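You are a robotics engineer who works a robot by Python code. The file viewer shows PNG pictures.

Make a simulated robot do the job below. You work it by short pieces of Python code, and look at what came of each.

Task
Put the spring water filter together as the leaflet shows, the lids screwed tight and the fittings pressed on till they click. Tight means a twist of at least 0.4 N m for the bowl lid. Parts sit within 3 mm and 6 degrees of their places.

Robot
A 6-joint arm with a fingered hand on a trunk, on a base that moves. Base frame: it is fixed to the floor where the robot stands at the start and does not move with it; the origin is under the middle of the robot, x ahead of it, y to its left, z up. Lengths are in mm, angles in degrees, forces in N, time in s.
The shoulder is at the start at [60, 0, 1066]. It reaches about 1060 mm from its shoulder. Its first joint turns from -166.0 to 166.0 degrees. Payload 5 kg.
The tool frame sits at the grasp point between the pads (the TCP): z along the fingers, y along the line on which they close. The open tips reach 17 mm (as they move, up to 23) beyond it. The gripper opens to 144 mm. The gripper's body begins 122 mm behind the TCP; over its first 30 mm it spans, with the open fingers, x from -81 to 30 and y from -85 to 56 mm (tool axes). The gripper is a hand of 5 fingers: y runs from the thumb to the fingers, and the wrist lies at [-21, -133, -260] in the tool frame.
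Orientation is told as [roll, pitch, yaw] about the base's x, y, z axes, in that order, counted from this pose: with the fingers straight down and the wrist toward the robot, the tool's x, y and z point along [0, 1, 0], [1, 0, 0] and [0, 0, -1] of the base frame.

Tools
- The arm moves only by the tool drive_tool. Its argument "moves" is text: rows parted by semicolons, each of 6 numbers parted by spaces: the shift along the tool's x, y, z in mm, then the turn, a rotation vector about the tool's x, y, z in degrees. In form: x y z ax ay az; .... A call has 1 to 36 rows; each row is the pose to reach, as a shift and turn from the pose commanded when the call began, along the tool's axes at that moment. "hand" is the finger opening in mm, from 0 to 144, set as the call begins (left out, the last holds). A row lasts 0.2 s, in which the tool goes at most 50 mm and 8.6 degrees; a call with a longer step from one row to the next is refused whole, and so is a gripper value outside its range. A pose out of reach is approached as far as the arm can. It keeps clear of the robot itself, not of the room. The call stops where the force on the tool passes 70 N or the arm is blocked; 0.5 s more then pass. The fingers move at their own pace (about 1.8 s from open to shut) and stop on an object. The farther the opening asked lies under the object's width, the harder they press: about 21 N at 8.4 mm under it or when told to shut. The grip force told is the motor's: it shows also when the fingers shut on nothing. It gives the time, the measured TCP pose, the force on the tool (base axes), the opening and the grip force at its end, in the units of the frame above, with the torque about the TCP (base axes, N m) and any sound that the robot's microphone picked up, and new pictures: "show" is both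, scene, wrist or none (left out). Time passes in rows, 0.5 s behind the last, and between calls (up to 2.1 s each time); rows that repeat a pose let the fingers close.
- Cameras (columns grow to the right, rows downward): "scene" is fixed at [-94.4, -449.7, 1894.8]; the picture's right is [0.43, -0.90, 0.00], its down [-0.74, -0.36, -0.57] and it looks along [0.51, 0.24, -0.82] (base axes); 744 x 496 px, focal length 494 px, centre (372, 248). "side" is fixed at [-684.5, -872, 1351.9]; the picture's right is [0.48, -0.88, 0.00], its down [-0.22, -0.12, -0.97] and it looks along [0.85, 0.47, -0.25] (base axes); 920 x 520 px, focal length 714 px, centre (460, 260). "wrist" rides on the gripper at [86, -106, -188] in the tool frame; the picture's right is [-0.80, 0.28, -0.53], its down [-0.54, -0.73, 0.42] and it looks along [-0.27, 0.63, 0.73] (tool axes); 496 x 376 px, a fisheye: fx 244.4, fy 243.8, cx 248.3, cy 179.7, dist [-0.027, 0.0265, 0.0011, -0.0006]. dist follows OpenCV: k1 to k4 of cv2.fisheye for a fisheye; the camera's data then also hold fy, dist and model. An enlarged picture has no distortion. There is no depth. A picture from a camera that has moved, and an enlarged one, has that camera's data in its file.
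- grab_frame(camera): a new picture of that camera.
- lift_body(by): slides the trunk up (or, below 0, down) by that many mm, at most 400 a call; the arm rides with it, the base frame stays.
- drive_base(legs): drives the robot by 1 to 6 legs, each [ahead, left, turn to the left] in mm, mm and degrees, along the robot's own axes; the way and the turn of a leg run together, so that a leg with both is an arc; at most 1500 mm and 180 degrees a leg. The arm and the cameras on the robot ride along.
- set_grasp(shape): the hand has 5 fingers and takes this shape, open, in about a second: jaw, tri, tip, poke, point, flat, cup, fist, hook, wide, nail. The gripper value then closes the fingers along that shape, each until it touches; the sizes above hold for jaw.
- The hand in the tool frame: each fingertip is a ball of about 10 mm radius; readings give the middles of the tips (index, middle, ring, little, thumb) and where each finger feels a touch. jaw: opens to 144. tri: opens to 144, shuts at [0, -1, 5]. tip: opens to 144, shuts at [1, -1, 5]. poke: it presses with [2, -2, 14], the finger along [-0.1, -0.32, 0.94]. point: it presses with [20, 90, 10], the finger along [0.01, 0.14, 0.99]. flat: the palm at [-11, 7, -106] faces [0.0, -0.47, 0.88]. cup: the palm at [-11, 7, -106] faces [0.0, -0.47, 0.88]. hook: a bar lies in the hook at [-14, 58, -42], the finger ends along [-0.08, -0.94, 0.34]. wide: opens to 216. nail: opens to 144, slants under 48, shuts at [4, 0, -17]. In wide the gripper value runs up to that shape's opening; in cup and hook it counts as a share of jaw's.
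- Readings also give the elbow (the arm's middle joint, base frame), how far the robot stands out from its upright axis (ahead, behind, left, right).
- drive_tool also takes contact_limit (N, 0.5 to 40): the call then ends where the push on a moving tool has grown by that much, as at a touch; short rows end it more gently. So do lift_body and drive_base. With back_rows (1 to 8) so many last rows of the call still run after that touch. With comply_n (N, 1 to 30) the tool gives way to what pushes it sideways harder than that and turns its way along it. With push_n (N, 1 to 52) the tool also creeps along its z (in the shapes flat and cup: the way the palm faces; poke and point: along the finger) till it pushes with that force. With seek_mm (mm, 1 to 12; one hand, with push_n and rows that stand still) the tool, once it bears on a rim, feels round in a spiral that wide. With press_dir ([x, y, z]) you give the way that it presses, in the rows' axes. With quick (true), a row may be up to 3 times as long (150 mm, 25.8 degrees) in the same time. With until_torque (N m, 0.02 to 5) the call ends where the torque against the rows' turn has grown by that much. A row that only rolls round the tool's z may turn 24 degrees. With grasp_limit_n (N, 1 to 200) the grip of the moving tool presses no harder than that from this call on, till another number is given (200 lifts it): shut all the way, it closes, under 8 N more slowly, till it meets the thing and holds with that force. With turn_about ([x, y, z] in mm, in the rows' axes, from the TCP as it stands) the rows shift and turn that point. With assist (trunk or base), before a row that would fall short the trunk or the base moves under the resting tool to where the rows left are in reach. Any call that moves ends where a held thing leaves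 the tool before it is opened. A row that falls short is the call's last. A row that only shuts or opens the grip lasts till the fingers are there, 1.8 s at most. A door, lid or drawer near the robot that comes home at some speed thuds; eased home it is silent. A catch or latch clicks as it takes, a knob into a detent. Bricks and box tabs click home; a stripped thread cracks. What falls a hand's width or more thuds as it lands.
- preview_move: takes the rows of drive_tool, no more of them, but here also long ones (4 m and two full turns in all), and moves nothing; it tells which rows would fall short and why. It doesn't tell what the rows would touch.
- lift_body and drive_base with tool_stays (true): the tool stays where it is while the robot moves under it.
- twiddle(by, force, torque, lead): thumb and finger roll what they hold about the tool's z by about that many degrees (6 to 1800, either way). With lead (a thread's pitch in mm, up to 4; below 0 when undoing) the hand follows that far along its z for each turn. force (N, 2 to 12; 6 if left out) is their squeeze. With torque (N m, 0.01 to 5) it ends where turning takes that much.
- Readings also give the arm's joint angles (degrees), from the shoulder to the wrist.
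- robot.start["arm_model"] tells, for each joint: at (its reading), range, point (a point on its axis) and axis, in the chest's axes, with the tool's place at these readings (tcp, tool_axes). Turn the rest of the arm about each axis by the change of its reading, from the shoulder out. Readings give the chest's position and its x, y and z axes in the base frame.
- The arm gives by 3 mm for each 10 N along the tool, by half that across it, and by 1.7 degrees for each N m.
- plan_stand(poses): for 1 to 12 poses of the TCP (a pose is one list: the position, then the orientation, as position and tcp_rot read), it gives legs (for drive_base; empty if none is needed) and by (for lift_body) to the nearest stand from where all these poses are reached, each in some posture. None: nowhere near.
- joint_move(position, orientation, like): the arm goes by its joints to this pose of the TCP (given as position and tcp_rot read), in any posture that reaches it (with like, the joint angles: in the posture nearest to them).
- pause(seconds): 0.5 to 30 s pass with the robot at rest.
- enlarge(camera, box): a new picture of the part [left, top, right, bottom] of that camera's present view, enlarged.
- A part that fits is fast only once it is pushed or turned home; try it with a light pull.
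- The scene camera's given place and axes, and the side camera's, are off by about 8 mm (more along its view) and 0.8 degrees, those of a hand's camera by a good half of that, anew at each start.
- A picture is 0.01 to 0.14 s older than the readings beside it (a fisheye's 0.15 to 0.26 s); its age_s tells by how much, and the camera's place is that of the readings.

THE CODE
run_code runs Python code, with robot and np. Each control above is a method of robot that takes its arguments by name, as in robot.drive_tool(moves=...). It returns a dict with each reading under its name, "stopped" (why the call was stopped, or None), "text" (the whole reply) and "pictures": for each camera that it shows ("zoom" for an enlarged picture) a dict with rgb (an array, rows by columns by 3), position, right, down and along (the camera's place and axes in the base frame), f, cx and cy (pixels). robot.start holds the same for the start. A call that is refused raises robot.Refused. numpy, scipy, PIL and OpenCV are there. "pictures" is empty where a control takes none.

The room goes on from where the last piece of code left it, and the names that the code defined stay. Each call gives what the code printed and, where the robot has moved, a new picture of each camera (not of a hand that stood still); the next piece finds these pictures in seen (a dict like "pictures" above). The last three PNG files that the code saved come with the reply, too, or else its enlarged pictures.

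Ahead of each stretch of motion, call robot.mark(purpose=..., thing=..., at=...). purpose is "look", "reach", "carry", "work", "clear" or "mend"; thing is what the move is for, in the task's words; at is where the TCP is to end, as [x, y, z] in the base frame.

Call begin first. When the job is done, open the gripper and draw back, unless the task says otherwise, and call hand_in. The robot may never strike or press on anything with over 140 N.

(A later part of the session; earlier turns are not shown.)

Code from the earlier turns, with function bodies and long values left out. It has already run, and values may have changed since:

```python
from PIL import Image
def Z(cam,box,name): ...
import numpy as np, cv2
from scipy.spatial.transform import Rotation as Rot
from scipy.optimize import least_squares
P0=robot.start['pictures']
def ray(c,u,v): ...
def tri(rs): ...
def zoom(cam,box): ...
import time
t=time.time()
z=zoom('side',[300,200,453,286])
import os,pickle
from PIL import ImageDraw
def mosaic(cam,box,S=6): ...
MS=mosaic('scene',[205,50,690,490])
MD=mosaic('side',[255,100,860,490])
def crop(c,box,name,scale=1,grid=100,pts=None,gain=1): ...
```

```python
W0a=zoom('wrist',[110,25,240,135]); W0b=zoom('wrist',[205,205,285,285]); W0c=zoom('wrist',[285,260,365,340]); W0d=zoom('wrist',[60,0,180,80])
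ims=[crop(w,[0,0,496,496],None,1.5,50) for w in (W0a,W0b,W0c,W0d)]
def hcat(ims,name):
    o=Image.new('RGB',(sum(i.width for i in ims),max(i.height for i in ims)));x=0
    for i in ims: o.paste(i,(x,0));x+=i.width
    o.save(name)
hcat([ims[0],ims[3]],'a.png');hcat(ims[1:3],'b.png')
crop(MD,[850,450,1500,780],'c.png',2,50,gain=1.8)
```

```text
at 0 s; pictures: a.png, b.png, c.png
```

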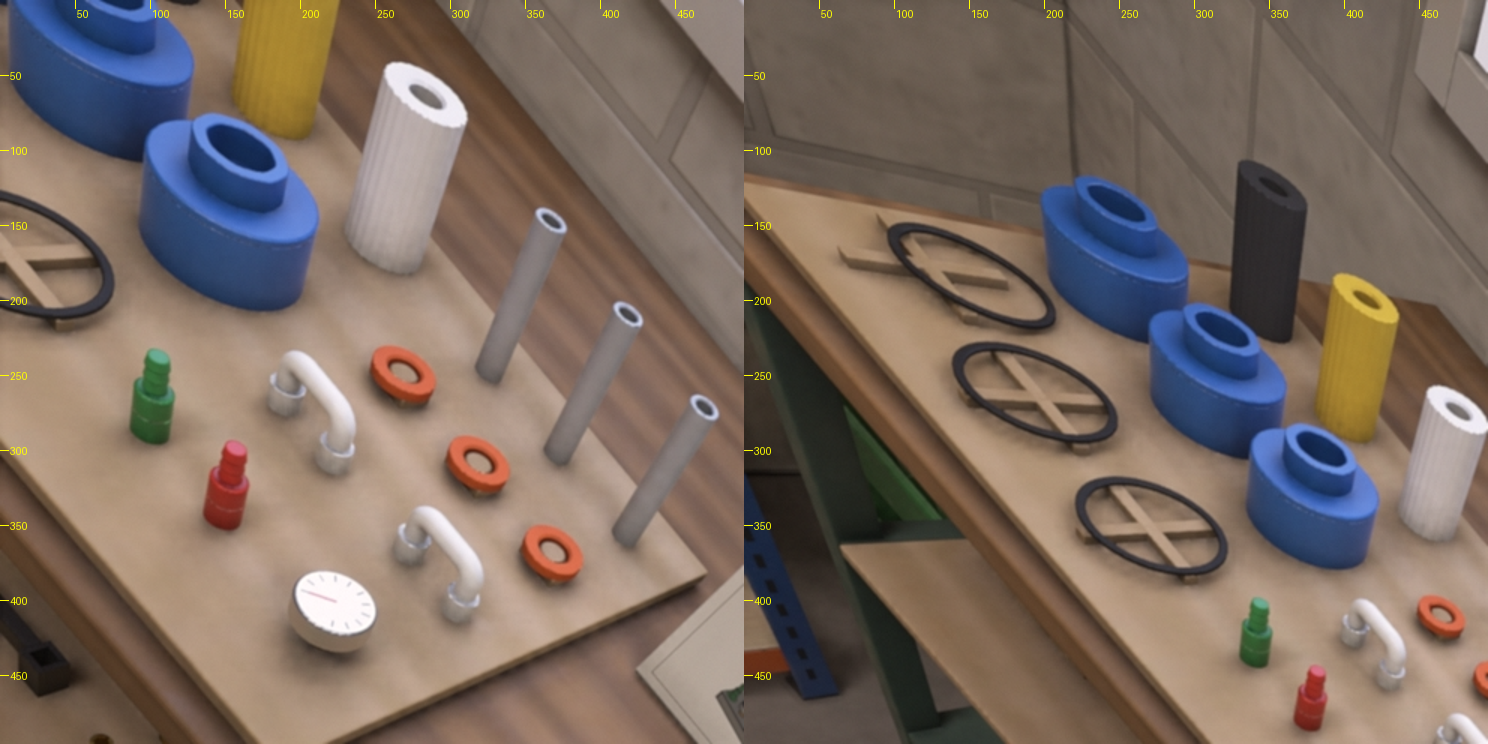

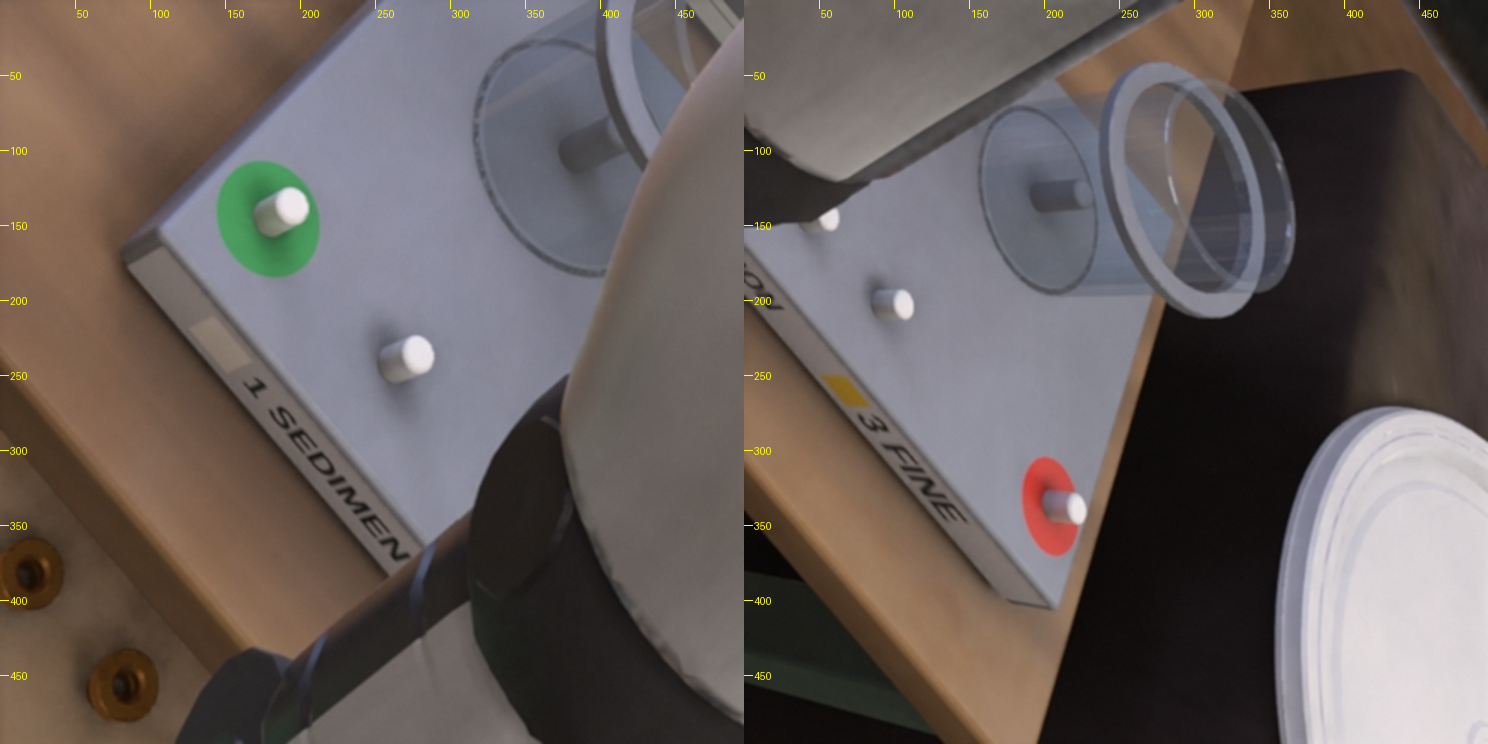

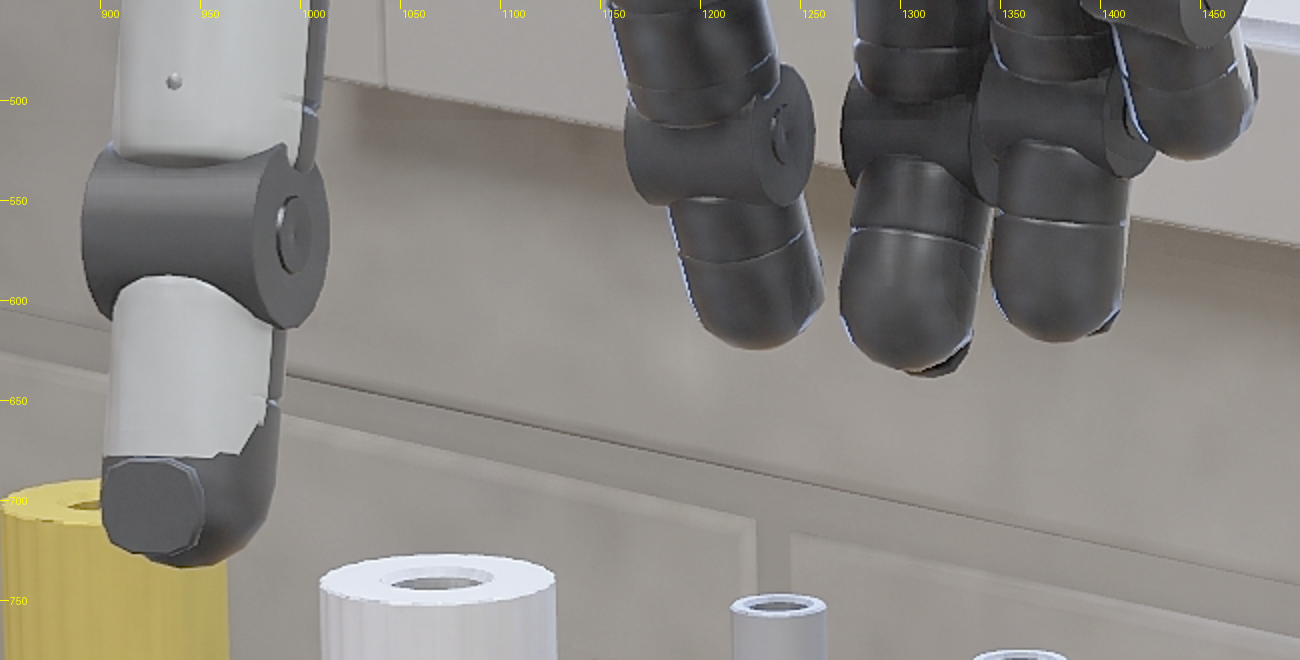

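```python
np.set_printoptions(precision=2,suppress=True,linewidth=160)
R0=np.array([[0,1,0],[1,0,0],[0,0,-1.]]).T
def Rtool(rpy): return Rot.from_euler('xyz',rpy,degrees=True).as_matrix()@R0
def rpy_of(R): return Rot.from_matrix(R@R0.T).as_euler('xyz',degrees=True)
def camR(c): return np.array([c['right'],c['down'],c['along']],float).T
def corr(c,d):
    R=camR(c); U,_,Vt=np.linalg.svd(R); R=U@Vt
    return np.array(c['position'],float)+R@d[:3], R@Rot.from_rotvec(np.radians(d[3:6])).as_matrix()
def proj(c,d,P):
    o,R=corr(c,d); q=(np.atleast_2d(P)-o)@R
    return np.c_[c['cx']+c['f']*q[:,0]/q[:,2],c['cy']+c['f']*q[:,1]/q[:,2]]
def rayc(c,d,u,v):
    o,R=corr(c,d); w=R@np.array([(u-c['cx'])/c['f'],(v-c['cy'])/c['f'],1]); return o,w/np.linalg.norm(w)
obs=[]
def add(c,key,tab,sc,off,sig=1.0):
    for n,(u,v) in tab.items(): obs.append((c,key,n,np.array([u/sc+off[0],v/sc+off[1]]),sig))
add(MS,'scene',dict(t1=(893,326),t2=(988,391),t3=(1088,459),cw=(756.5,248.5),cb=(501,73),l1=(358,209),l2=(481,302),l3=(607,397),ga=(752,813),re=(644,702),gr=(572,642),w1=(797,527),w2=(886,594),w3=(979,664),o2=(330,478),o3=(458,581),cy=(624,157.5)),0.8,(0,50),1.5)
add(MS,'scene',dict(s0=(122,296),s1=(218.5,377),s2=(321,464),s3=(411,541),s4=(537,647),s5=(635.5,730),s6=(881,937),dg=(119,309.5),dr=(869,947),f1=(401,164),f2=(663,368),f3=(954,592)),0.9,(1380,1280),1.5)
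add(MD,'side',dict(t1=(1043.5,182),t2=(1151.5,207.5),t3=(1267.5,234.5),cw=(889.5,171),cb=(609.5,103),l1=(414.5,208),l2=(547.5,246.5),l3=(686,288),ga=(808.5,546),re=(682.5,454),gr=(601.5,425.5),w1=(913.5,431.5),w2=(1019,465),w3=(1132.5,501),o2=(324.5,409),o3=(467.5,460.5)),0.9,(80,550),1.5)
add(MD,'side',dict(s0=(139,295),s1=(247,335.5),s2=(365,379.5),s3=(471,419),s4=(622,475.5),s5=(743.5,521),s6=(1057,638),dg=(138.5,331),dr=(1054,682),f1=(445.5,106),f2=(740.5,193.5),f3=(1085.5,295)),0.85,(1450,1080),1.5)
add(MD,'side',dict(F0=(756,281),F1=(907,302),F2=(1057,275),F3=(1193,97),F4=(190,480)),2,(850,450),4)
add(W0a,'wrist',dict(t1=(550.5,221),t2=(627.5,315),t3=(704,408),cw=(425.5,95),l3=(241,148),ga=(334.5,603),re=(235,448),gr=(158,356),w1=(403.5,371),w2=(479,461),w3=(553,550)),1.5,(0,0),1)
add(W0d,'wrist',dict(cb=(1273,186),cy=(1366,298.5),l1=(1116,202),l2=(1221,327),o2=(1034,391),o3=(1151,525)),1.5,(496,0),1.2)
add(W0b,'wrist',dict(s0=(293.5,205),s1=(419,354),dg=(268.5,219)),1.5,(0,0),1.5)
add(W0c,'wrist',dict(s5=(905,304),s6=(1077.5,509),dr=(1050.5,506)),1.5,(496,0),1.5)
obs=[(c,k,n,(uv-np.array([992,0]) if (c is W0d or c is W0c) else uv),s) for c,k,n,uv,s in obs]
st=robot.start
known={f'F{i}':np.array(st['position'])+Rtool(st['tcp_rot'])@np.array(f) for i,f in enumerate(st['fingertips'])}
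names=sorted({o[2] for o in obs}-set(known))
X0=[tri([ray(c,*uv) for c,k,n2,uv,s in obs if n2==n])[0] for n in names]
groups=[['t1','t2','t3'],['cw','cb','cy'],['l1','l2','l3'],['w1','w2','w3'],['re','gr'],['o2','o3'],[f's{i}' for i in range(7)],['dg','dr'],['f1','f2','f3']]
keys=['scene','side','wrist']
def res(x):
    D={k:x[6*i:6*i+6] for i,k in enumerate(keys)}
    P=dict(zip(names,x[18:].reshape(-1,3)));P.update(known)
    r=[(proj(c,D[k],P[n])[0]-uv)/s for c,k,n,uv,s in obs]
    r+= [D['scene']/[6,6,9,.5,.5,.5],D['side']/[6,6,9,.5,.5,.5],D['wrist']/[3,3,5,.3,.3,.3]]
    for g in groups:
        z=np.array([P[n][2] for n in g]); r.append((z-z.mean())/0.2)
    return np.concatenate(r)
s=least_squares(res,np.r_[np.zeros(18),np.ravel(X0)])
D={k:s.x[6*i:6*i+6] for i,k in enumerate(keys)};print(D,s.cost)
PT=dict(zip(names,s.x[18:].reshape(-1,3)))
cov=np.linalg.inv(s.jac.T@s.jac);sd=np.sqrt(np.diag(cov))[18:].reshape(-1,3)
for n,e in zip(names,sd): print(n,PT[n],e,[ (k,np.round(proj(c,D[k],PT[n])[0]-uv,1).tolist()) for c,k,n2,uv,_ in obs if n2==n])
for n in known: print(n,[ (k,np.round(proj(c,D[k],known[n])[0]-uv,1).tolist()) for c,k,n2,uv,_ in obs if n2==n])
```

```text
{'scene': array([ 1.86, -2.92, -1.06, -0.11, -1.33,  0.77]), 'side': array([-2.06,  2.3 ,  8.41, -0.14, -0.09,  0.55]), 'wrist': array([ -6.49,   0.98, -11.71,   0.08,   0.48,  -0.25])} 21.58583445808601
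cb [974.35 302.26 963.58] [6.67 5.94 2.41] [('scene', [-0.3, 0.0]), ('side', [0.5, 0.4]), ('wrist', [-0.2, -0.2])]
cw [890.49  79.73 963.57] [5.92 4.42 2.4 ] [('scene', [0.2, 0.2]), ('side', [0.0, -0.3]), ('wrist', [-0.1, -0.1])]
cy [932.62 191.14 963.58] [6.27 5.18 2.41] [('scene', [0.3, 0.1]), ('wrist', [-0.3, -0.2])]
dg [ 431.01 -383.36  869.74] [3.53 1.65 2.14] [('scene', [-0.4, 0.1]), ('side', [0.6, -0.6]), ('wrist', [-0.5, 0.2])]
dr [ 304.56 -719.14  869.77] [3.56 2.2  2.15] [('scene', [-0.7, -0.1]), ('side', [0.4, 0.2]), ('wrist', [0.3, -0.0])]
f1 [ 501.53 -468.92  945.24] [3.79 1.64 1.86] [('scene', [0.6, -0.1]), ('side', [-0.5, 0.1])]
f2 [ 457.2  -585.51  945.25] [3.75 1.73 1.86] [('scene', [0.6, -0.1]), ('side', [-0.5, 0.3])]
f3 [ 413.79 -702.12  945.24] [3.76 2.09 1.86] [('scene', [0.8, -0.0]), ('side', [-0.6, 0.1])]
ga [567.2  -73.87 885.63] [4.02 2.94 2.18] [('scene', [0.2, 0.0]), ('side', [-0.2, 0.0]), ('wrist', [0.0, -0.1])]
gr [618.33  61.25 906.  ] [4.29 3.71 2.06] [('scene', [0.6, -0.4]), ('side', [0.2, -0.4]), ('wrist', [-0.7, 0.4])]
l1 [863.31 348.25 924.54] [5.98 5.92 2.29] [('scene', [-0.3, 0.1]), ('side', [0.3, -0.5]), ('wrist', [-0.2, 0.2])]
l2 [820.42 234.03 924.56] [5.59 5.12 2.29] [('scene', [-0.5, -0.6]), ('side', [-0.1, 0.1]), ('wrist', [0.1, 1.1])]
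l3 [778.7  124.24 924.55] [5.24 4.39 2.28] [('scene', [-0.1, 0.6]), ('side', [0.9, 0.1]), ('wrist', [-0.4, -0.5])]
o2 [700.91 280.6  865.67] [5.01 5.15 2.4 ] [('scene', [-1.1, -0.2]), ('side', [-0.7, -0.2]), ('wrist', [1.7, 0.7])]
o3 [660.42 166.32 865.67] [4.7 4.4 2.4] [('scene', [-0.5, -0.0]), ('side', [-0.6, -0.0]), ('wrist', [1.4, 0.2])]
re [596.92   5.35 906.01] [4.16 3.37 2.06] [('scene', [-0.2, -0.5]), ('side', [0.6, -0.1]), ('wrist', [-0.5, 0.5])]
s0 [ 430.86 -383.29  883.23] [3.5  1.64 2.04] [('scene', [0.1, -0.6]), ('side', [0.3, -0.2]), ('wrist', [-0.6, 0.7])]
s1 [ 412.64 -431.61  883.23] [3.47 1.58 2.04] [('scene', [-0.2, -0.0]), ('side', [0.5, -0.2]), ('wrist', [-0.4, 0.2])]
s2 [ 393.92 -481.1   883.23] [3.49 1.57 2.04] [('scene', [-0.2, 0.0]), ('side', [0.2, -0.0])]
s3 [ 377.97 -523.02  883.25] [3.48 1.61 2.04] [('scene', [0.0, -0.2]), ('side', [-0.0, 0.3])]
s4 [ 357.07 -578.94  883.24] [3.48 1.71 2.04] [('scene', [-0.2, -0.1]), ('side', [0.1, 0.1])]
s5 [ 341.46 -620.91  883.22] [3.48 1.82 2.04] [('scene', [-0.0, -0.1]), ('side', [0.0, -0.2]), ('wrist', [-0.0, 0.3])]
s6 [ 304.64 -718.87  883.23] [3.54 2.2  2.05] [('scene', [-0.4, 0.2]), ('side', [0.2, -0.0]), ('wrist', [0.6, -0.3])]
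t1 [850.1  -27.3  975.73] [5.46 3.72 2.17] [('scene', [0.5, 0.2]), ('side', [-0.3, 0.2]), ('wrist', [0.1, -0.3])]
t2 [823.59 -96.97 975.73] [5.28 3.33 2.17] [('scene', [0.3, 0.4]), ('side', [-0.1, 0.2]), ('wrist', [0.0, -0.5])]
t3 [ 797.43 -166.74  975.72] [5.12 2.95 2.17] [('scene', [0.4, 0.4]), ('side', [-0.2, 0.2]), ('wrist', [0.1, -0.5])]
w1 [776.29   0.93 871.1 ] [5.11 3.72 2.47] [('scene', [0.1, 0.4]), ('side', [-0.2, 0.0]), ('wrist', [0.2, -0.4])]
w2 [749.97 -68.8  871.11] [4.95 3.32 2.47] [('scene', [0.1, 0.3]), ('side', [0.1, 0.3]), ('wrist', [-0.0, -0.4])]
w3 [ 723.8  -138.49  871.1 ] [4.8  2.95 2.47] [('scene', [0.4, 0.2]), ('side', [-0.5, 0.2]), ('wrist', [0.4, -0.3])]
F0 [('side', [-0.6, 3.1])]
F1 [('side', [2.0, 1.6])]
F2 [('side', [-1.4, -4.1])]
F3 [('side', [-0.9, -0.2])]
F4 [('side', [-2.5, 0.3])]
at 0 s; pictures: none, as the robot has not moved
```

```python
def onaxis(c,d,xy,u,v):
    # intersection of the ray with the vertical plane through xy facing the camera -> (lateral offset, z)
    o,w=rayc(c,d,u,v); n=np.r_[np.array(xy[:2])-o[:2],0]; n/=np.linalg.norm(n)
    t=(np.r_[xy[:2],0]-o)@n/(w@n); p=o+t*w
    return np.array([ (p-np.r_[xy[:2],0])@np.array([n[1],-n[0],0]),p[2]])
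def rect(c,d,xy,z0,z1,hw,s=6,gain=1.3,grid=10):
    o,R=corr(c,d); n=np.r_[np.array(xy[:2])-o[:2],0]; n/=np.linalg.norm(n); e=np.array([n[1],-n[0],0])
    A,Zz=np.meshgrid(np.arange(-hw,hw,1/s)+.5/s,np.arange(z1,z0,-1/s)-.5/s)
    P=np.r_[xy[:2],0]+A[...,None]*e+Zz[...,None]*np.array([0,0,1])
    uv=proj(c,d,P.reshape(-1,3)).reshape(*A.shape,2).astype(np.float32)-0.5
    im=cv2.remap(c['rgb'],uv[...,0],uv[...,1],cv2.INTER_CUBIC)
    im=Image.fromarray((255*(im/255.)**(1/gain)).astype(np.uint8)); dr=ImageDraw.Draw(im)
    for z in range(int(z0//grid+1)*grid,int(z1),grid):
        y=(z1-z)*s; dr.line([(0,y),(10,y)],fill=(255,255,0)); dr.text((12,y-5),str(z),fill=(255,255,0)); dr.line([(hw*s-3,y),(hw*s+3,y)],fill=(0,255,0))
    for a in range(-int(hw//grid)*grid,int(hw)+1,grid):
        x=(a+hw)*s; dr.line([(x,0),(x,10)],fill=(255,255,0)); dr.text((x+2,10),str(a),fill=(255,255,0))
    return im
d=D['side']
hcat([rect(MD,d,PT['t3'],840,990,20),rect(MD,d,PT['cw'],840,990,35),rect(MD,d,PT['l3'],830,990,55),rect(MD,d,PT['w3'],840,990,25)],'a.png')
hcat([rect(MD,d,PT['re'],840,920,20,9),rect(MD,d,PT['ga'],840,920,27,9),rect(MD,d,PT['s6'],840,920,20,9),rect(MD,d,PT['w3'],840,920,25,9)],'b.png')
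hcat([rect(MD,d,PT['f3'],845,985,55),rect(MD,d,PT['o3'],830,900,55)],'c.png')
```

```text
at 0 s; pictures: a.png, b.png, c.png
```

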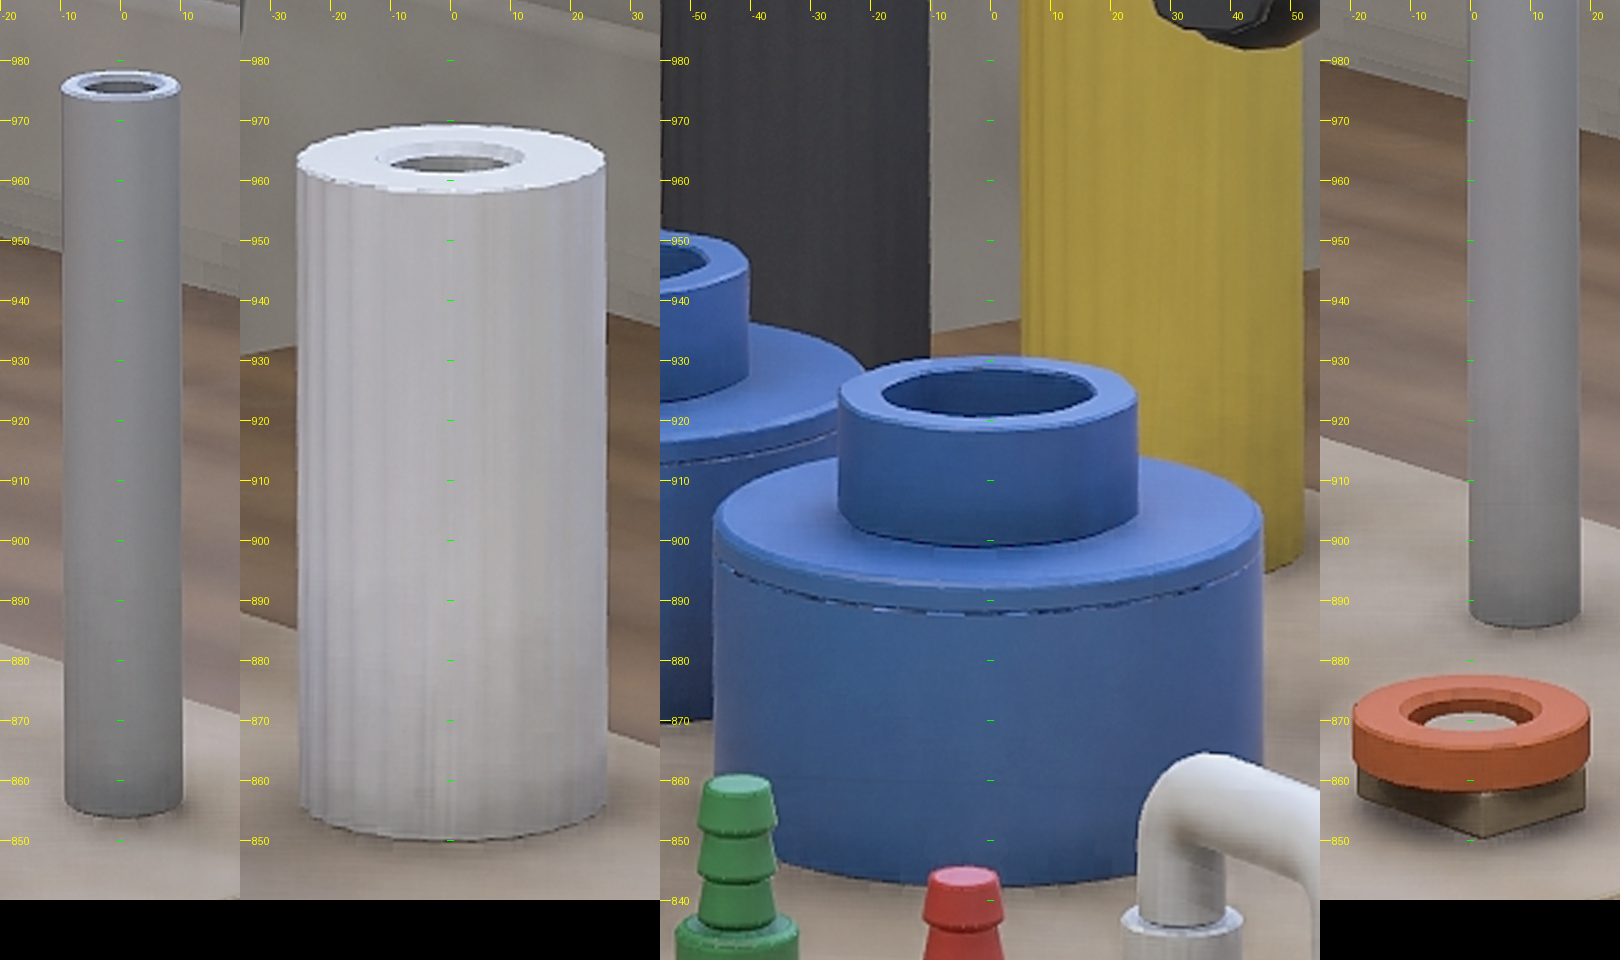

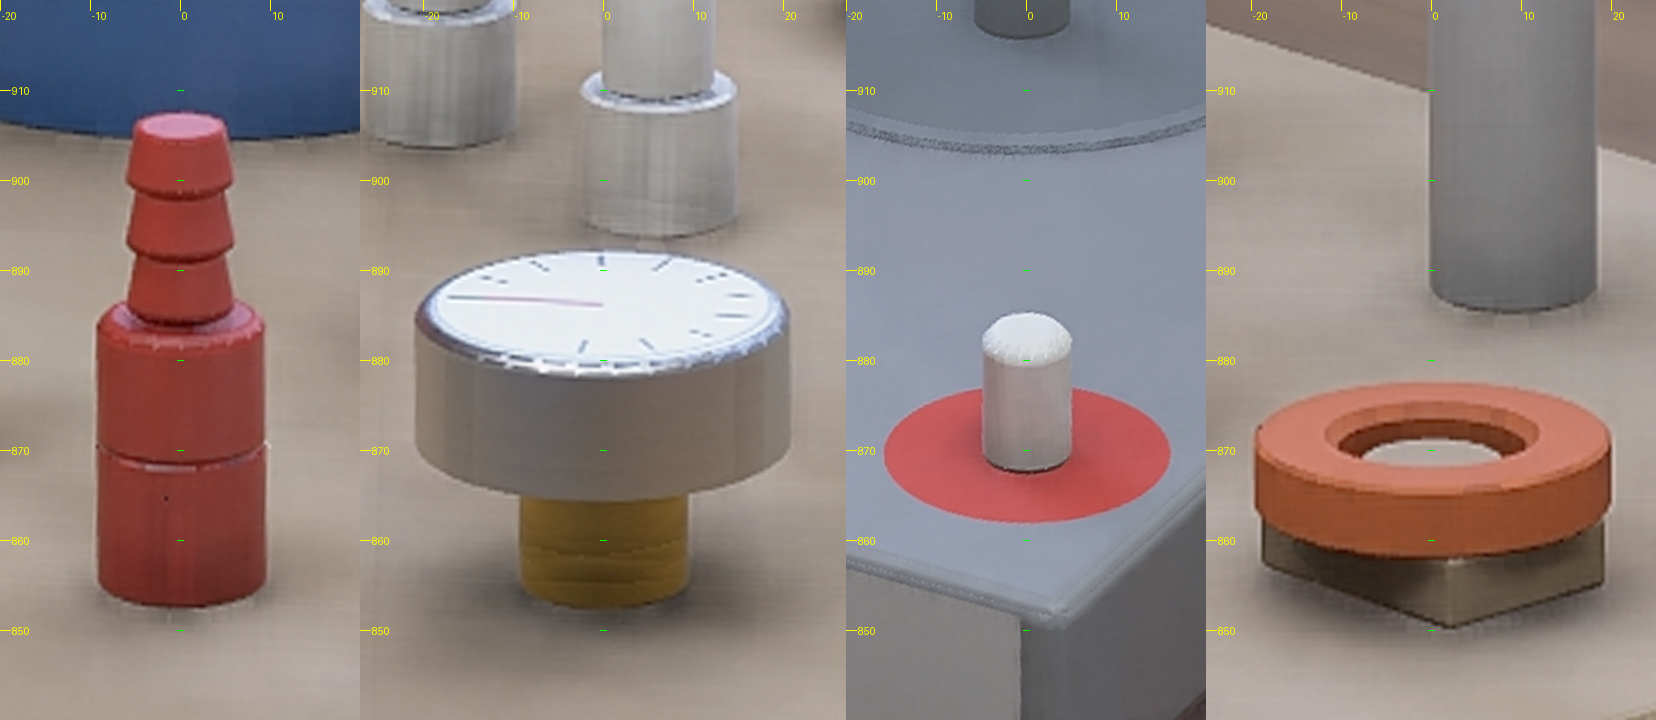

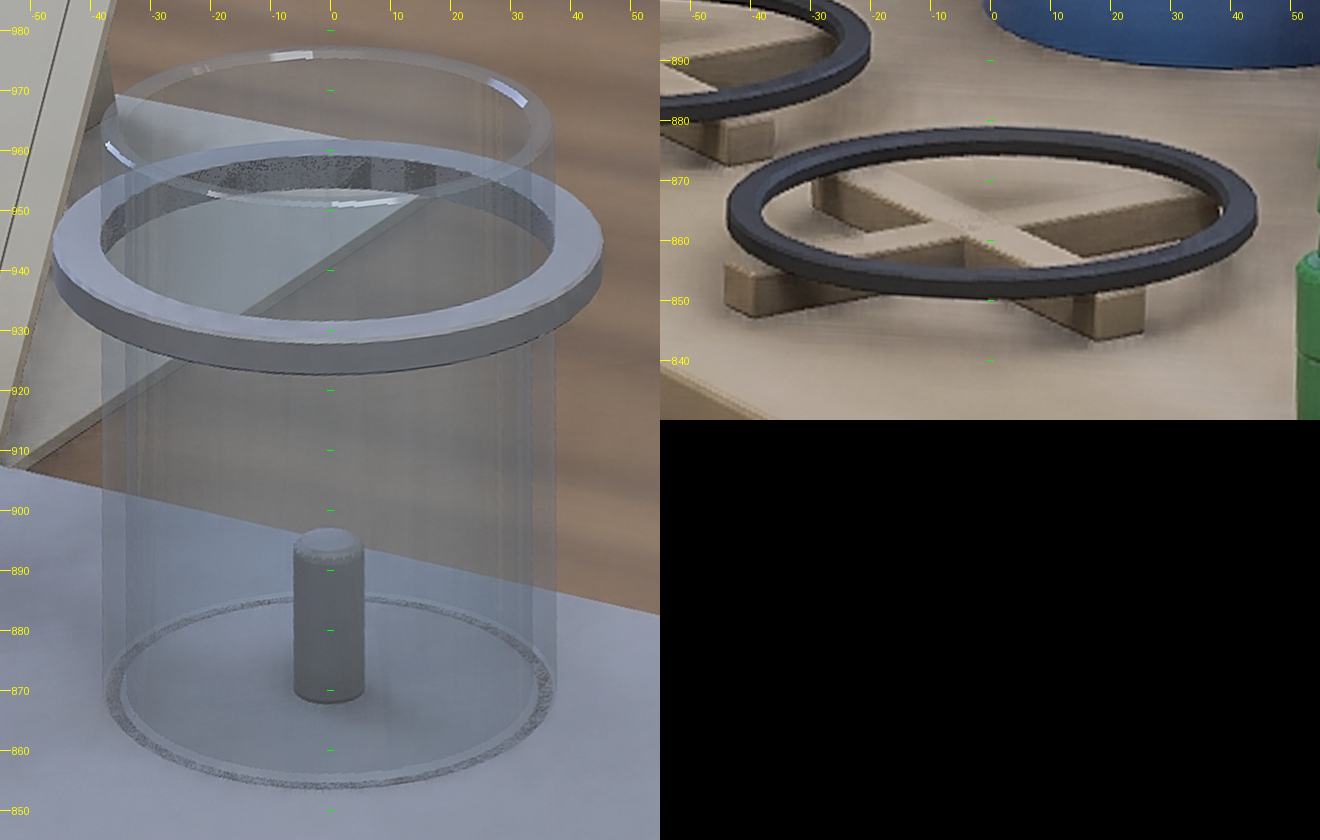

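```python
S0=P0['scene'];Sd0=P0['side']
YB=np.degrees(np.arctan2(*(PT['s0']-PT['s6'])[[1,0]]))-90; print('bench yaw',YB)
nA=np.array([np.cos(np.radians(YB)),np.sin(np.radians(YB)),0]); nB=np.array([-nA[1],nA[0],0])
def ab(p): return np.array([p@nA,p@nB,p[2]])
def T2(a,b): 
    p,e=tri([rayc(S0,D['scene'],*a),rayc(Sd0,D['side'],*b)]); return p,ab(p),e
print('leaflet TL',T2((485.5,114),(555.5,180.5)))
print('leaflet TR',T2((650.5,213),(725,203.5)))
print('leaflet BL',T2((436,218.5),(509,304)))
print('bench FR',T2((586.5,490.5),(711,470)))
print('bench FL',T2((210.5,142),(260,266)))
print('bench BR',T2((739,290),(893,346)))
def onz(c,d,u,v,z):
    o,w=rayc(c,d,u,v); return o+w*(z-o[2])/w[2]
for n in names: print(n,ab(PT[n]))
for uv in [(300,380),(340,405),(362,432),(372,470)]: p=onz(S0,D['scene'],*uv,200);print('base',p,np.hypot(*p[:2]))
AM=robot.start['arm_model']
def fk(q):
    R=np.eye(3);t=np.zeros(3);pts=[]
    for i in range(7):
        p=np.array(AM['point'][i]);a=np.array(AM['axis'][i]);pts.append(R@p+t)
        if i==2: continue
        Ri=Rot.from_rotvec(a/np.linalg.norm(a)*np.radians(q[i]-AM['at'][i])).as_matrix()
        t=t+R@(p-Ri@p);R=R@Ri
    return R@np.array(AM['tcp'])+t,R@np.array(AM['tool_axes']).T,np.array(pts)
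lo=np.array([r[0] for r in AM['range']]);hi=np.array([r[1] for r in AM['range']]);IX=[0,1,3,4,5,6]
def ik(p,R,q0,chest=(0,0,1065),hd=0):
    Rc=Rot.from_euler('z',hd,degrees=True).as_matrix(); p=Rc.T@(np.array(p)-np.array(chest));R=Rc.T@R
    def f(x):
        q=np.zeros(7);q[IX]=x;a,b,_=fk(q);return np.r_[a-p,Rot.from_matrix(b@R.T).as_rotvec()*300]
    s=least_squares(f,np.clip(np.array(q0)[IX],lo[IX]+.1,hi[IX]-.1),bounds=(lo[IX],hi[IX]),max_nfev=60)
    q=np.zeros(7);q[IX]=s.x;return q,np.sqrt(2*s.cost)
print(fk(AM['at'])[:2])
```

```text
bench yaw -20.613711378199966
leaflet TL (array([ 849.21, -273.34, 1103.76]), array([ 891.07,   43.14, 1103.76]), [0.5, 0.5])
leaflet TR (array([ 697.13, -666.64, 1106.44]), array([ 887.2 , -378.52, 1106.44]), [0.2, 0.2])
leaflet BL (array([ 706.45, -225.8 ,  842.02]), array([740.71,  37.37, 842.02]), [0.1, 0.1])
bench FR (array([ 217.97, -740.57,  830.03]), array([ 464.75, -616.41,  830.03]), [7.6, 7.6])
bench FL (array([696.82, 512.95, 841.68]), array([471.61, 725.43, 841.68]), [0.5, 0.5])
bench BR (array([ 808.79, -967.76,  839.57]), array([1097.72, -621.05,  839.57]), [3.4, 3.4])
cb [805.55 625.95 963.58]
cw [805.41 388.13 963.57]
cy [805.62 507.25 963.58]
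dg [ 538.38 -207.07  869.74]
dr [ 538.25 -565.87  869.77]
f1 [ 634.51 -262.33  945.24]
f2 [ 634.06 -387.06  945.25]
f3 [ 634.49 -511.49  945.24]
ga [556.89 130.55 885.63]
gr [557.17 275.02 906.  ]
l1 [685.43 629.9  924.54]
l2 [685.49 507.89 924.56]
l3 [685.11 390.44 924.55]
o2 [557.25 509.4  865.67]
o3 [559.58 388.18 865.67]
re [556.82 215.16 906.01]
s0 [ 538.22 -207.06  883.23]
s1 [ 538.18 -258.7   883.23]
s2 [ 538.07 -311.61  883.23]
s3 [ 537.91 -356.47  883.25]
s4 [ 538.03 -416.16  883.24]
s5 [ 538.2  -460.94  883.22]
s6 [ 538.22 -565.59  883.23]
t1 [805.29 273.74 975.73]
t2 [805.   199.2  975.73]
t3 [805.08 124.68 975.72]
w1 [726.27 274.18 871.1 ]
w2 [726.17 199.65 871.11]
w3 [726.22 125.2  871.1 ]
base [321.03  81.45 200.  ] 331.2027967635926
base [303.57 -87.87 200.  ] 316.03196412460426
base [ 255.76 -195.8   200.  ] 322.1035130136291
base [ 164.62 -276.56  200.  ] 321.8470815628256
(array([ 296.5, -292.2,   78.4]), array([[ 0.,  1., -0.],
       [ 1., -0., -0.],
       [-0., -0., -1.]]))
at 0 s; pictures: none, as the robot has not moved
```

```python
np.set_printoptions(precision=1,suppress=True,linewidth=160)
def W(a,b,z): return nA*a+nB*b+np.array([0,0,z])
for ch in [W(100,20,1065),W(100,20,1165)]:
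  print('chest',ch)
  for n,z,yaws in [('cb',955,[20,0,-20]),('cb',1030,[20,0]),('l1',915,[20,0]),('t3',965,[0,-20]),('ga',880,[0,-20,-40]),('f1',1110,[-20,-40]),('f3',1110,[-20,-40,-60]),('s6',890,[-20,-60]),('s0',890,[-20,-40])]:
    for y in yaws:
        p=PT[n].copy();p[2]=z
        az=np.degrees(np.arctan2(p[1]-ch[1],p[0]-ch[0]-60))
        q,e=ik(p,Rtool([0,0,y]),[-az,10,0,90,0,60,-30],ch);print(n,z,y,q,round(e,1))
  for n in ['f1','f3']:
    p=PT[n].copy();p[2]=1008;az=np.degrees(np.arctan2(p[1]-ch[1],p[0]-ch[0]-60))
    for ys in [range(-50,100,20),range(-50,-200,-20)]:
      q=[-az,10,0,90,0,60,-30]
      for y in ys:
        q,e=ik(p,Rtool([0,0,y]),q,ch);print(n,y,q,round(e,1))
```

```text
chest [ 100.6  -16.5 1065. ]
cb 955 20 [-20.   60.9   0.   32.8 -15.3  57.5 -15.4] 0.0
cb 955 0 [-23.6  62.    0.   30.9 -34.4  62.9  12.7] 0.0
cb 955 -20 [-26.8  72.6   0.   11.7 -51.5  82.6  26.7] 6.9
cb 1030 20 [-20.   66.8   0.   11.7 -21.1  75.3 -21.1] 4.0
cb 1030 0 [-23.6  66.9   0.   11.7 -37.5  78.9   2.9] 5.5
l1 915 20 [-27.1  41.8   0.   71.8 -17.5  34.7   4.2] 0.0
l1 915 0 [-31.1  43.2   0.   69.3 -41.6  44.8  38.3] 0.0
t3 965 0 [ 18.8  19.1   0.   99.4  16.   32.6 -45.3] 0.0
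t3 965 -20 [ 13.9  17.3   0.  102.  -16.1  28.    6. ] 0.0
ga 880 0 [ 16.1  -8.8   0.  147.   54.1  13.2 -73.3] 2.3
ga 880 -20 [  6.6  -9.4   0.  147.  -51.2  12.5  55.2] 8.1
ga 880 -40 [ -2.4  -8.    0.  146.4 -71.9  31.1  89.5] 0.0
f1 1110 -20 [ 64.    4.3   0.   97.4  13.9  63.4 -74.3] 0.0
f1 1110 -40 [ 59.6  -0.6   0.  103.    3.7  50.8 -41.7] 0.0
f3 1110 -20 [ 79.7  41.7   0.   44.5   5.9  90.  -89.4] 0.0
f3 1110 -40 [ 77.5  31.9   0.   60.1   5.7  70.2 -64.1] 0.0
f3 1110 -60 [ 73.9  26.5   0.   68.2  -4.6  58.  -33.8] 0.0
s6 890 -20 [  89.    47.     0.    66.6   22.    69.2 -107.6] 0.0
s6 890 -60 [ 84.4  34.4   0.   87.7  24.8  31.6 -57.8] 0.0
s0 890 -20 [  68.1    2.4    0.   133.4   49.7   36.5 -105.9] 0.0
s0 890 -40 [ 62.6  -2.4   0.  138.9  52.8  18.4 -79.4] 0.0
f1 -50 [ 56.8   2.    0.  114.7   1.1  31.  -21.4] 0.0
f1 -30 [ 62.    5.4   0.  110.7  22.2  41.7 -65.1] 0.0
f1 -10 [ 65.5  11.1   0.  103.8  24.9  58.2 -93.6] 0.0
f1 10 [  66.8   18.     0.    94.6   19.3   75.8 -115.3] 0.0
f1 30 [  66.3   25.4    0.    84.     9.6   93.6 -134.8] 0.0
f1 50 [  64.5   32.8    0.    73.    -3.   111.4 -155.1] 0.0
f1 70 [  60.8   37.1    0.    66.   -15.9  123.5 -172. ] 18.9
f1 90 [  53.9   33.     0.    72.2  -20.6  115.8 -172. ] 91.2
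f1 -50 [ 56.8   2.    0.  114.7   1.1  31.  -21.4] 0.0
f1 -70 [ 50.6   1.6   0.  115.1 -32.5  34.8  27.6] 0.0
f1 -90 [ 45.    4.5   0.  111.8 -51.9  49.7  56.3] 0.0
f1 -110 [ 41.1   9.8   0.  105.4 -60.2  67.6  71.2] 0.0
f1 -130 [ 39.4  16.5   0.   96.6 -64.1  85.6  80. ] 0.0
f1 -150 [ 39.5  23.9   0.   86.3 -66.7 103.3  85.8] 0.0
f1 -170 [ 41.1  31.3   0.   75.3 -69.6 120.9  89.7] 0.0
f1 -190 [ 43.7  38.1   0.   64.5 -73.7 138.9  92.1] 0.0
f3 -50 [ 75.8  30.3   0.   76.7  10.9  48.  -51.7] 0.0
f3 -30 [ 78.7  36.5   0.   67.   16.   64.5 -80.6] 0.0
f3 -10 [  80.2   46.1    0.    51.4   11.6   85.7 -103.4] 0.0
f3 10 [  80.3   67.     0.    14.3   -3.5  119.9 -125.8] 0.0
f3 30 [  79.4   68.7    0.    11.8  -12.2  133.2 -149.7] 31.9
f3 50 [  77.3   66.4    0.    15.8  -22.4  141.2 -172. ] 61.3
f3 70 [  72.5   56.1    0.    34.1  -21.   125.7 -172. ] 118.9
f3 90 [  66.3   47.8    0.    49.4  -25.5  111.8 -172. ] 185.1
f3 -50 [ 75.8  30.3   0.   76.7  10.9  48.  -51.7] 0.0
f3 -70 [ 71.7  27.2   0.   81.4  -8.5  40.  -13.2] 0.0
f3 -90 [ 67.2  27.4   0.   81.1 -33.6  45.1  24.1] 0.0
f3 -110 [ 63.3  30.9   0.   75.8 -50.3  60.   47.2] 0.0
f3 -130 [ 60.5  37.5   0.   65.5 -60.3  79.7  58.8] 0.0
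f3 -150 [ 59.2  47.5   0.   49.  -69.3 103.   62.4] 0.0
f3 -170 [ 59.3  68.4   0.   11.8 -92.1 141.7  45.7] 3.7
f3 -190 [  60.2   68.7    0.    11.8 -101.   157.6   50.1] 35.4
chest [ 100.6  -16.5 1165. ]
cb 955 20 [-20.   63.7   0.   41.8 -11.3  43.6 -11.3] 0.0
cb 955 0 [-23.6  64.4   0.   40.5 -33.9  49.4  22.1] 0.0
cb 955 -20 [-26.8  74.2   0.   22.5 -49.9  70.4  37.5] 0.0
cb 1030 20 [-20.   60.9   0.   36.3 -14.1  53.4 -14.1] 0.0
cb 1030 0 [-23.6  61.8   0.   34.7 -34.   58.8  15.4] 0.0
l1 915 20 [-27.1  48.9   0.   74.4 -18.3  23.5  11.4] 0.0
l1 915 0 [-31.1  50.3   0.   72.  -46.9  35.3  50.5] 0.0
t3 965 0 [ 18.8  26.9   0.  103.7  34.5  20.5 -58.7] 0.0
t3 965 -20 [ 13.9  25.3   0.  106.3 -21.3  14.   18.7] 0.0
ga 880 0 [  16.2   10.5    0.   147.   136.3   18.1 -159.7] 9.0
ga 880 -20 [  6.6  10.2   0.  147.   39.4 -16.2 -19.7] 15.5
ga 880 -40 [  -2.4   10.7    0.   147.  -111.1   28.7  134.1] 3.8
f1 1110 -20 [ 64.    7.9   0.  107.4  24.8  49.9 -80.5] 0.0
f1 1110 -40 [ 59.6   3.2   0.  113.   14.3  35.4 -45.4] 0.0
f3 1110 -20 [ 79.7  40.8   0.   59.9  14.6  74.8 -92.4] 0.0
f3 1110 -40 [ 77.5  33.    0.   72.3  14.8  55.8 -67.2] 0.0
f3 1110 -60 [ 73.9  28.3   0.   79.5   2.8  42.8 -33.5] 0.0
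s6 890 -20 [  89.    54.5    0.    68.2   28.9   61.1 -112.6] 0.0
s6 890 -60 [ 84.4  43.1   0.   89.1  42.4  22.6 -72. ] 0.0
s0 890 -20 [  68.1   16.7    0.   135.    79.1   30.9 -136. ] 0.0
s0 890 -40 [  62.6   13.2    0.   140.6  117.6   18.3 -146.2] 0.0
f1 -50 [ 56.8   9.9   0.  120.9  14.6  15.  -27.1] 0.0
f1 -30 [ 62.   13.    0.  116.9  40.7  29.4 -79.3] 0.0
f1 -10 [  65.5   18.2    0.   109.8   37.4   47.2 -103.4] 0.0
f1 10 [  66.8   24.4    0.   100.6   27.9   64.7 -121.3] 0.0
f1 30 [  66.3   31.1    0.    90.2   16.5   81.7 -137.9] 0.0
f1 50 [  64.5   37.7    0.    79.6    3.6   98.1 -155.1] 0.0
f1 70 [  61.3   42.9    0.    70.7  -10.   112.  -172. ] 7.4
f1 90 [  54.2   40.1    0.    74.6  -17.   106.7 -172. ] 75.4
f1 -50 [ 56.8   9.9   0.  120.9  14.6  15.  -27.1] 0.0
f1 -70 [ 50.6   9.6   0.  121.3 -46.1  20.6  50.1] 0.0
f1 -90 [ 45.   12.2   0.  118.  -61.5  38.1  75.6] 0.0
f1 -110 [ 41.1  17.    0.  111.4 -63.8  56.3  86.5] 0.0
f1 -130 [ 39.4  23.    0.  102.6 -63.2  73.7  93.2] 0.0
f1 -150 [ 39.5  29.7   0.   92.4 -62.3  90.3  98.4] 0.0
f1 -170 [ 41.1  36.3   0.   81.8 -61.5 106.  103. ] 0.0
f1 -190 [ 43.7  42.4   0.   71.6 -60.9 120.6 108. ] 0.0
f3 -50 [ 75.8  35.5   0.   83.1  21.6  35.8 -57.3] 0.0
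f3 -30 [ 78.7  41.1   0.   74.   25.1  53.4 -86. ] 0.0
f3 -10 [  80.2   49.2    0.    60.    18.8   74.1 -107. ] 0.0
f3 10 [  80.3   61.5    0.    38.3    7.1   98.9 -126.5] 0.0
f3 30 [  79.2   76.     0.    11.8   -8.8  126.1 -149.2] 17.3
f3 50 [  77.3   74.9    0.    13.5  -19.9  135.9 -172. ] 45.4
f3 70 [  72.3   63.4    0.    33.9  -19.3  119.8 -172. ] 101.8
f3 90 [  66.2   54.9    0.    49.8  -24.2  106.  -172. ] 166.4
f3 -50 [ 75.8  35.5   0.   83.1  21.6  35.8 -57.3] 0.0
f3 -70 [ 71.7  32.7   0.   87.6  -3.9  26.2 -10.5] 0.0
f3 -90 [ 67.2  32.9   0.   87.4 -37.9  32.6  36.8] 0.0
f3 -110 [ 63.3  36.    0.   82.3 -53.7  49.   60.1] 0.0
f3 -130 [ 60.5  41.9   0.   72.6 -60.3  68.7  70.8] 0.0
f3 -150 [ 59.2  50.4   0.   58.  -65.1  90.4  75.2] 0.0
f3 -170 [ 59.3  63.6   0.   34.5 -74.  117.6  71.9] 0.0
f3 -190 [ 60.4  76.    0.   11.8 -89.2 146.   63.9] 20.9
at 0 s; pictures: none, as the robot has not moved
```

```python
np.set_printoptions(precision=2,suppress=True,linewidth=160)
robot.mark(purpose='reach',thing='centre tube',at=[400,-300,1142])
r=robot.drive_base(legs=[[104,-5,0]]);print(r['text'])
print({k:v for k,v in r['pictures']['scene'].items() if k!='rgb'})
r=robot.set_grasp(shape='tri');print(r['text'])
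w=robot.grab_frame(camera='wrist')['pictures']['wrist'];print({k:v for k,v in w.items() if k!='rgb'})
print(r['position'],r['tcp_rot'])
```

```text
t: 1.5
position: [400.6, -297.9, 1144.5]
tcp_rot: [0.0, 0.0, -0.1]
contact_force: [0.0, -0.3, -0.7]
wrist_torque: [0.01, 0.01, -0.04]
opening: 143.6
grip_force: 0.1
shape: jaw
fingertips: [[8.7, 81.0, 5.7], [-16.0, 81.8, 6.5], [-38.2, 82.7, -0.5], [-60.5, 80.9, -27.0], [-0.4, -83.3, 3.6]]
joint angles: [71.8, -19.6, 0.0, 116.2, 10.8, 87.8, -104.9]
elbow: [138.2, 73.5, 1410.9]
trunk travel left (down, up): [-475.0, 115.0]
robot x, y, heading: [102.0, -6.2, 0.3]
stands out: [404.0, 319.0, 319.0, 381.0]
chest position: [104.1, -5.5, 1066.5]
chest axes: [[1.0, 0.0, 0.0], [0.0, 1.0, 0.0002], [0.0, -0.0002, 1.0]]
{'position': array([ -94.4, -449.7, 1894.8]), 'right': array([ 0.43, -0.9 ,  0.  ]), 'down': array([-0.74, -0.36, -0.57]), 'along': array([ 0.51,  0.24, -0.82]), 'f': 494.0, 'cx': 372.0, 'cy': 248.0, 'age_s': 0.022}
t: 2.4
position: [400.6, -297.8, 1144.8]
tcp_rot: [0.0, 0.0, -0.1]
contact_force: [0.5, 0.0, 0.1]
wrist_torque: [0.0, 0.02, -0.02]
opening: 142.2
grip_force: 0.2
shape: tri
fingertips: [[11.6, 81.3, 4.9], [-12.4, 82.5, 6.5], [-36.3, -10.9, -71.3], [-52.2, -12.0, -81.1], [-0.4, -83.3, 3.6]]
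joint angles: [71.8, -19.7, 0.0, 116.2, 10.8, 87.8, -104.9]
elbow: [138.2, 73.5, 1410.9]
trunk travel left (down, up): [-475.0, 115.0]
robot x, y, heading: [102.1, -6.2, 0.3]
stands out: [404.0, 319.0, 319.0, 381.0]
chest position: [104.1, -5.4, 1066.5]
chest axes: [[1.0, 0.0, 0.0001], [0.0, 1.0, 0.0001], [-0.0001, -0.0001, 1.0]]
{'position': array([ 294.9, -210.8, 1332.9]), 'right': array([ 0.28, -0.8 ,  0.53]), 'down': array([-0.73, -0.54, -0.42]), 'along': array([ 0.63, -0.27, -0.73]), 'f': 244.4, 'cx': 248.3, 'cy': 179.7, 'fy': 243.8, 'dist': array([-0.03,  0.03,  0.  , -0.  ]), 'model': 'fisheye', 'age_s': 0.175}
[400.6, -297.8, 1144.8] [0.0, 0.0, -0.1]
at 2 s; pictures: scene, wrist, side
```

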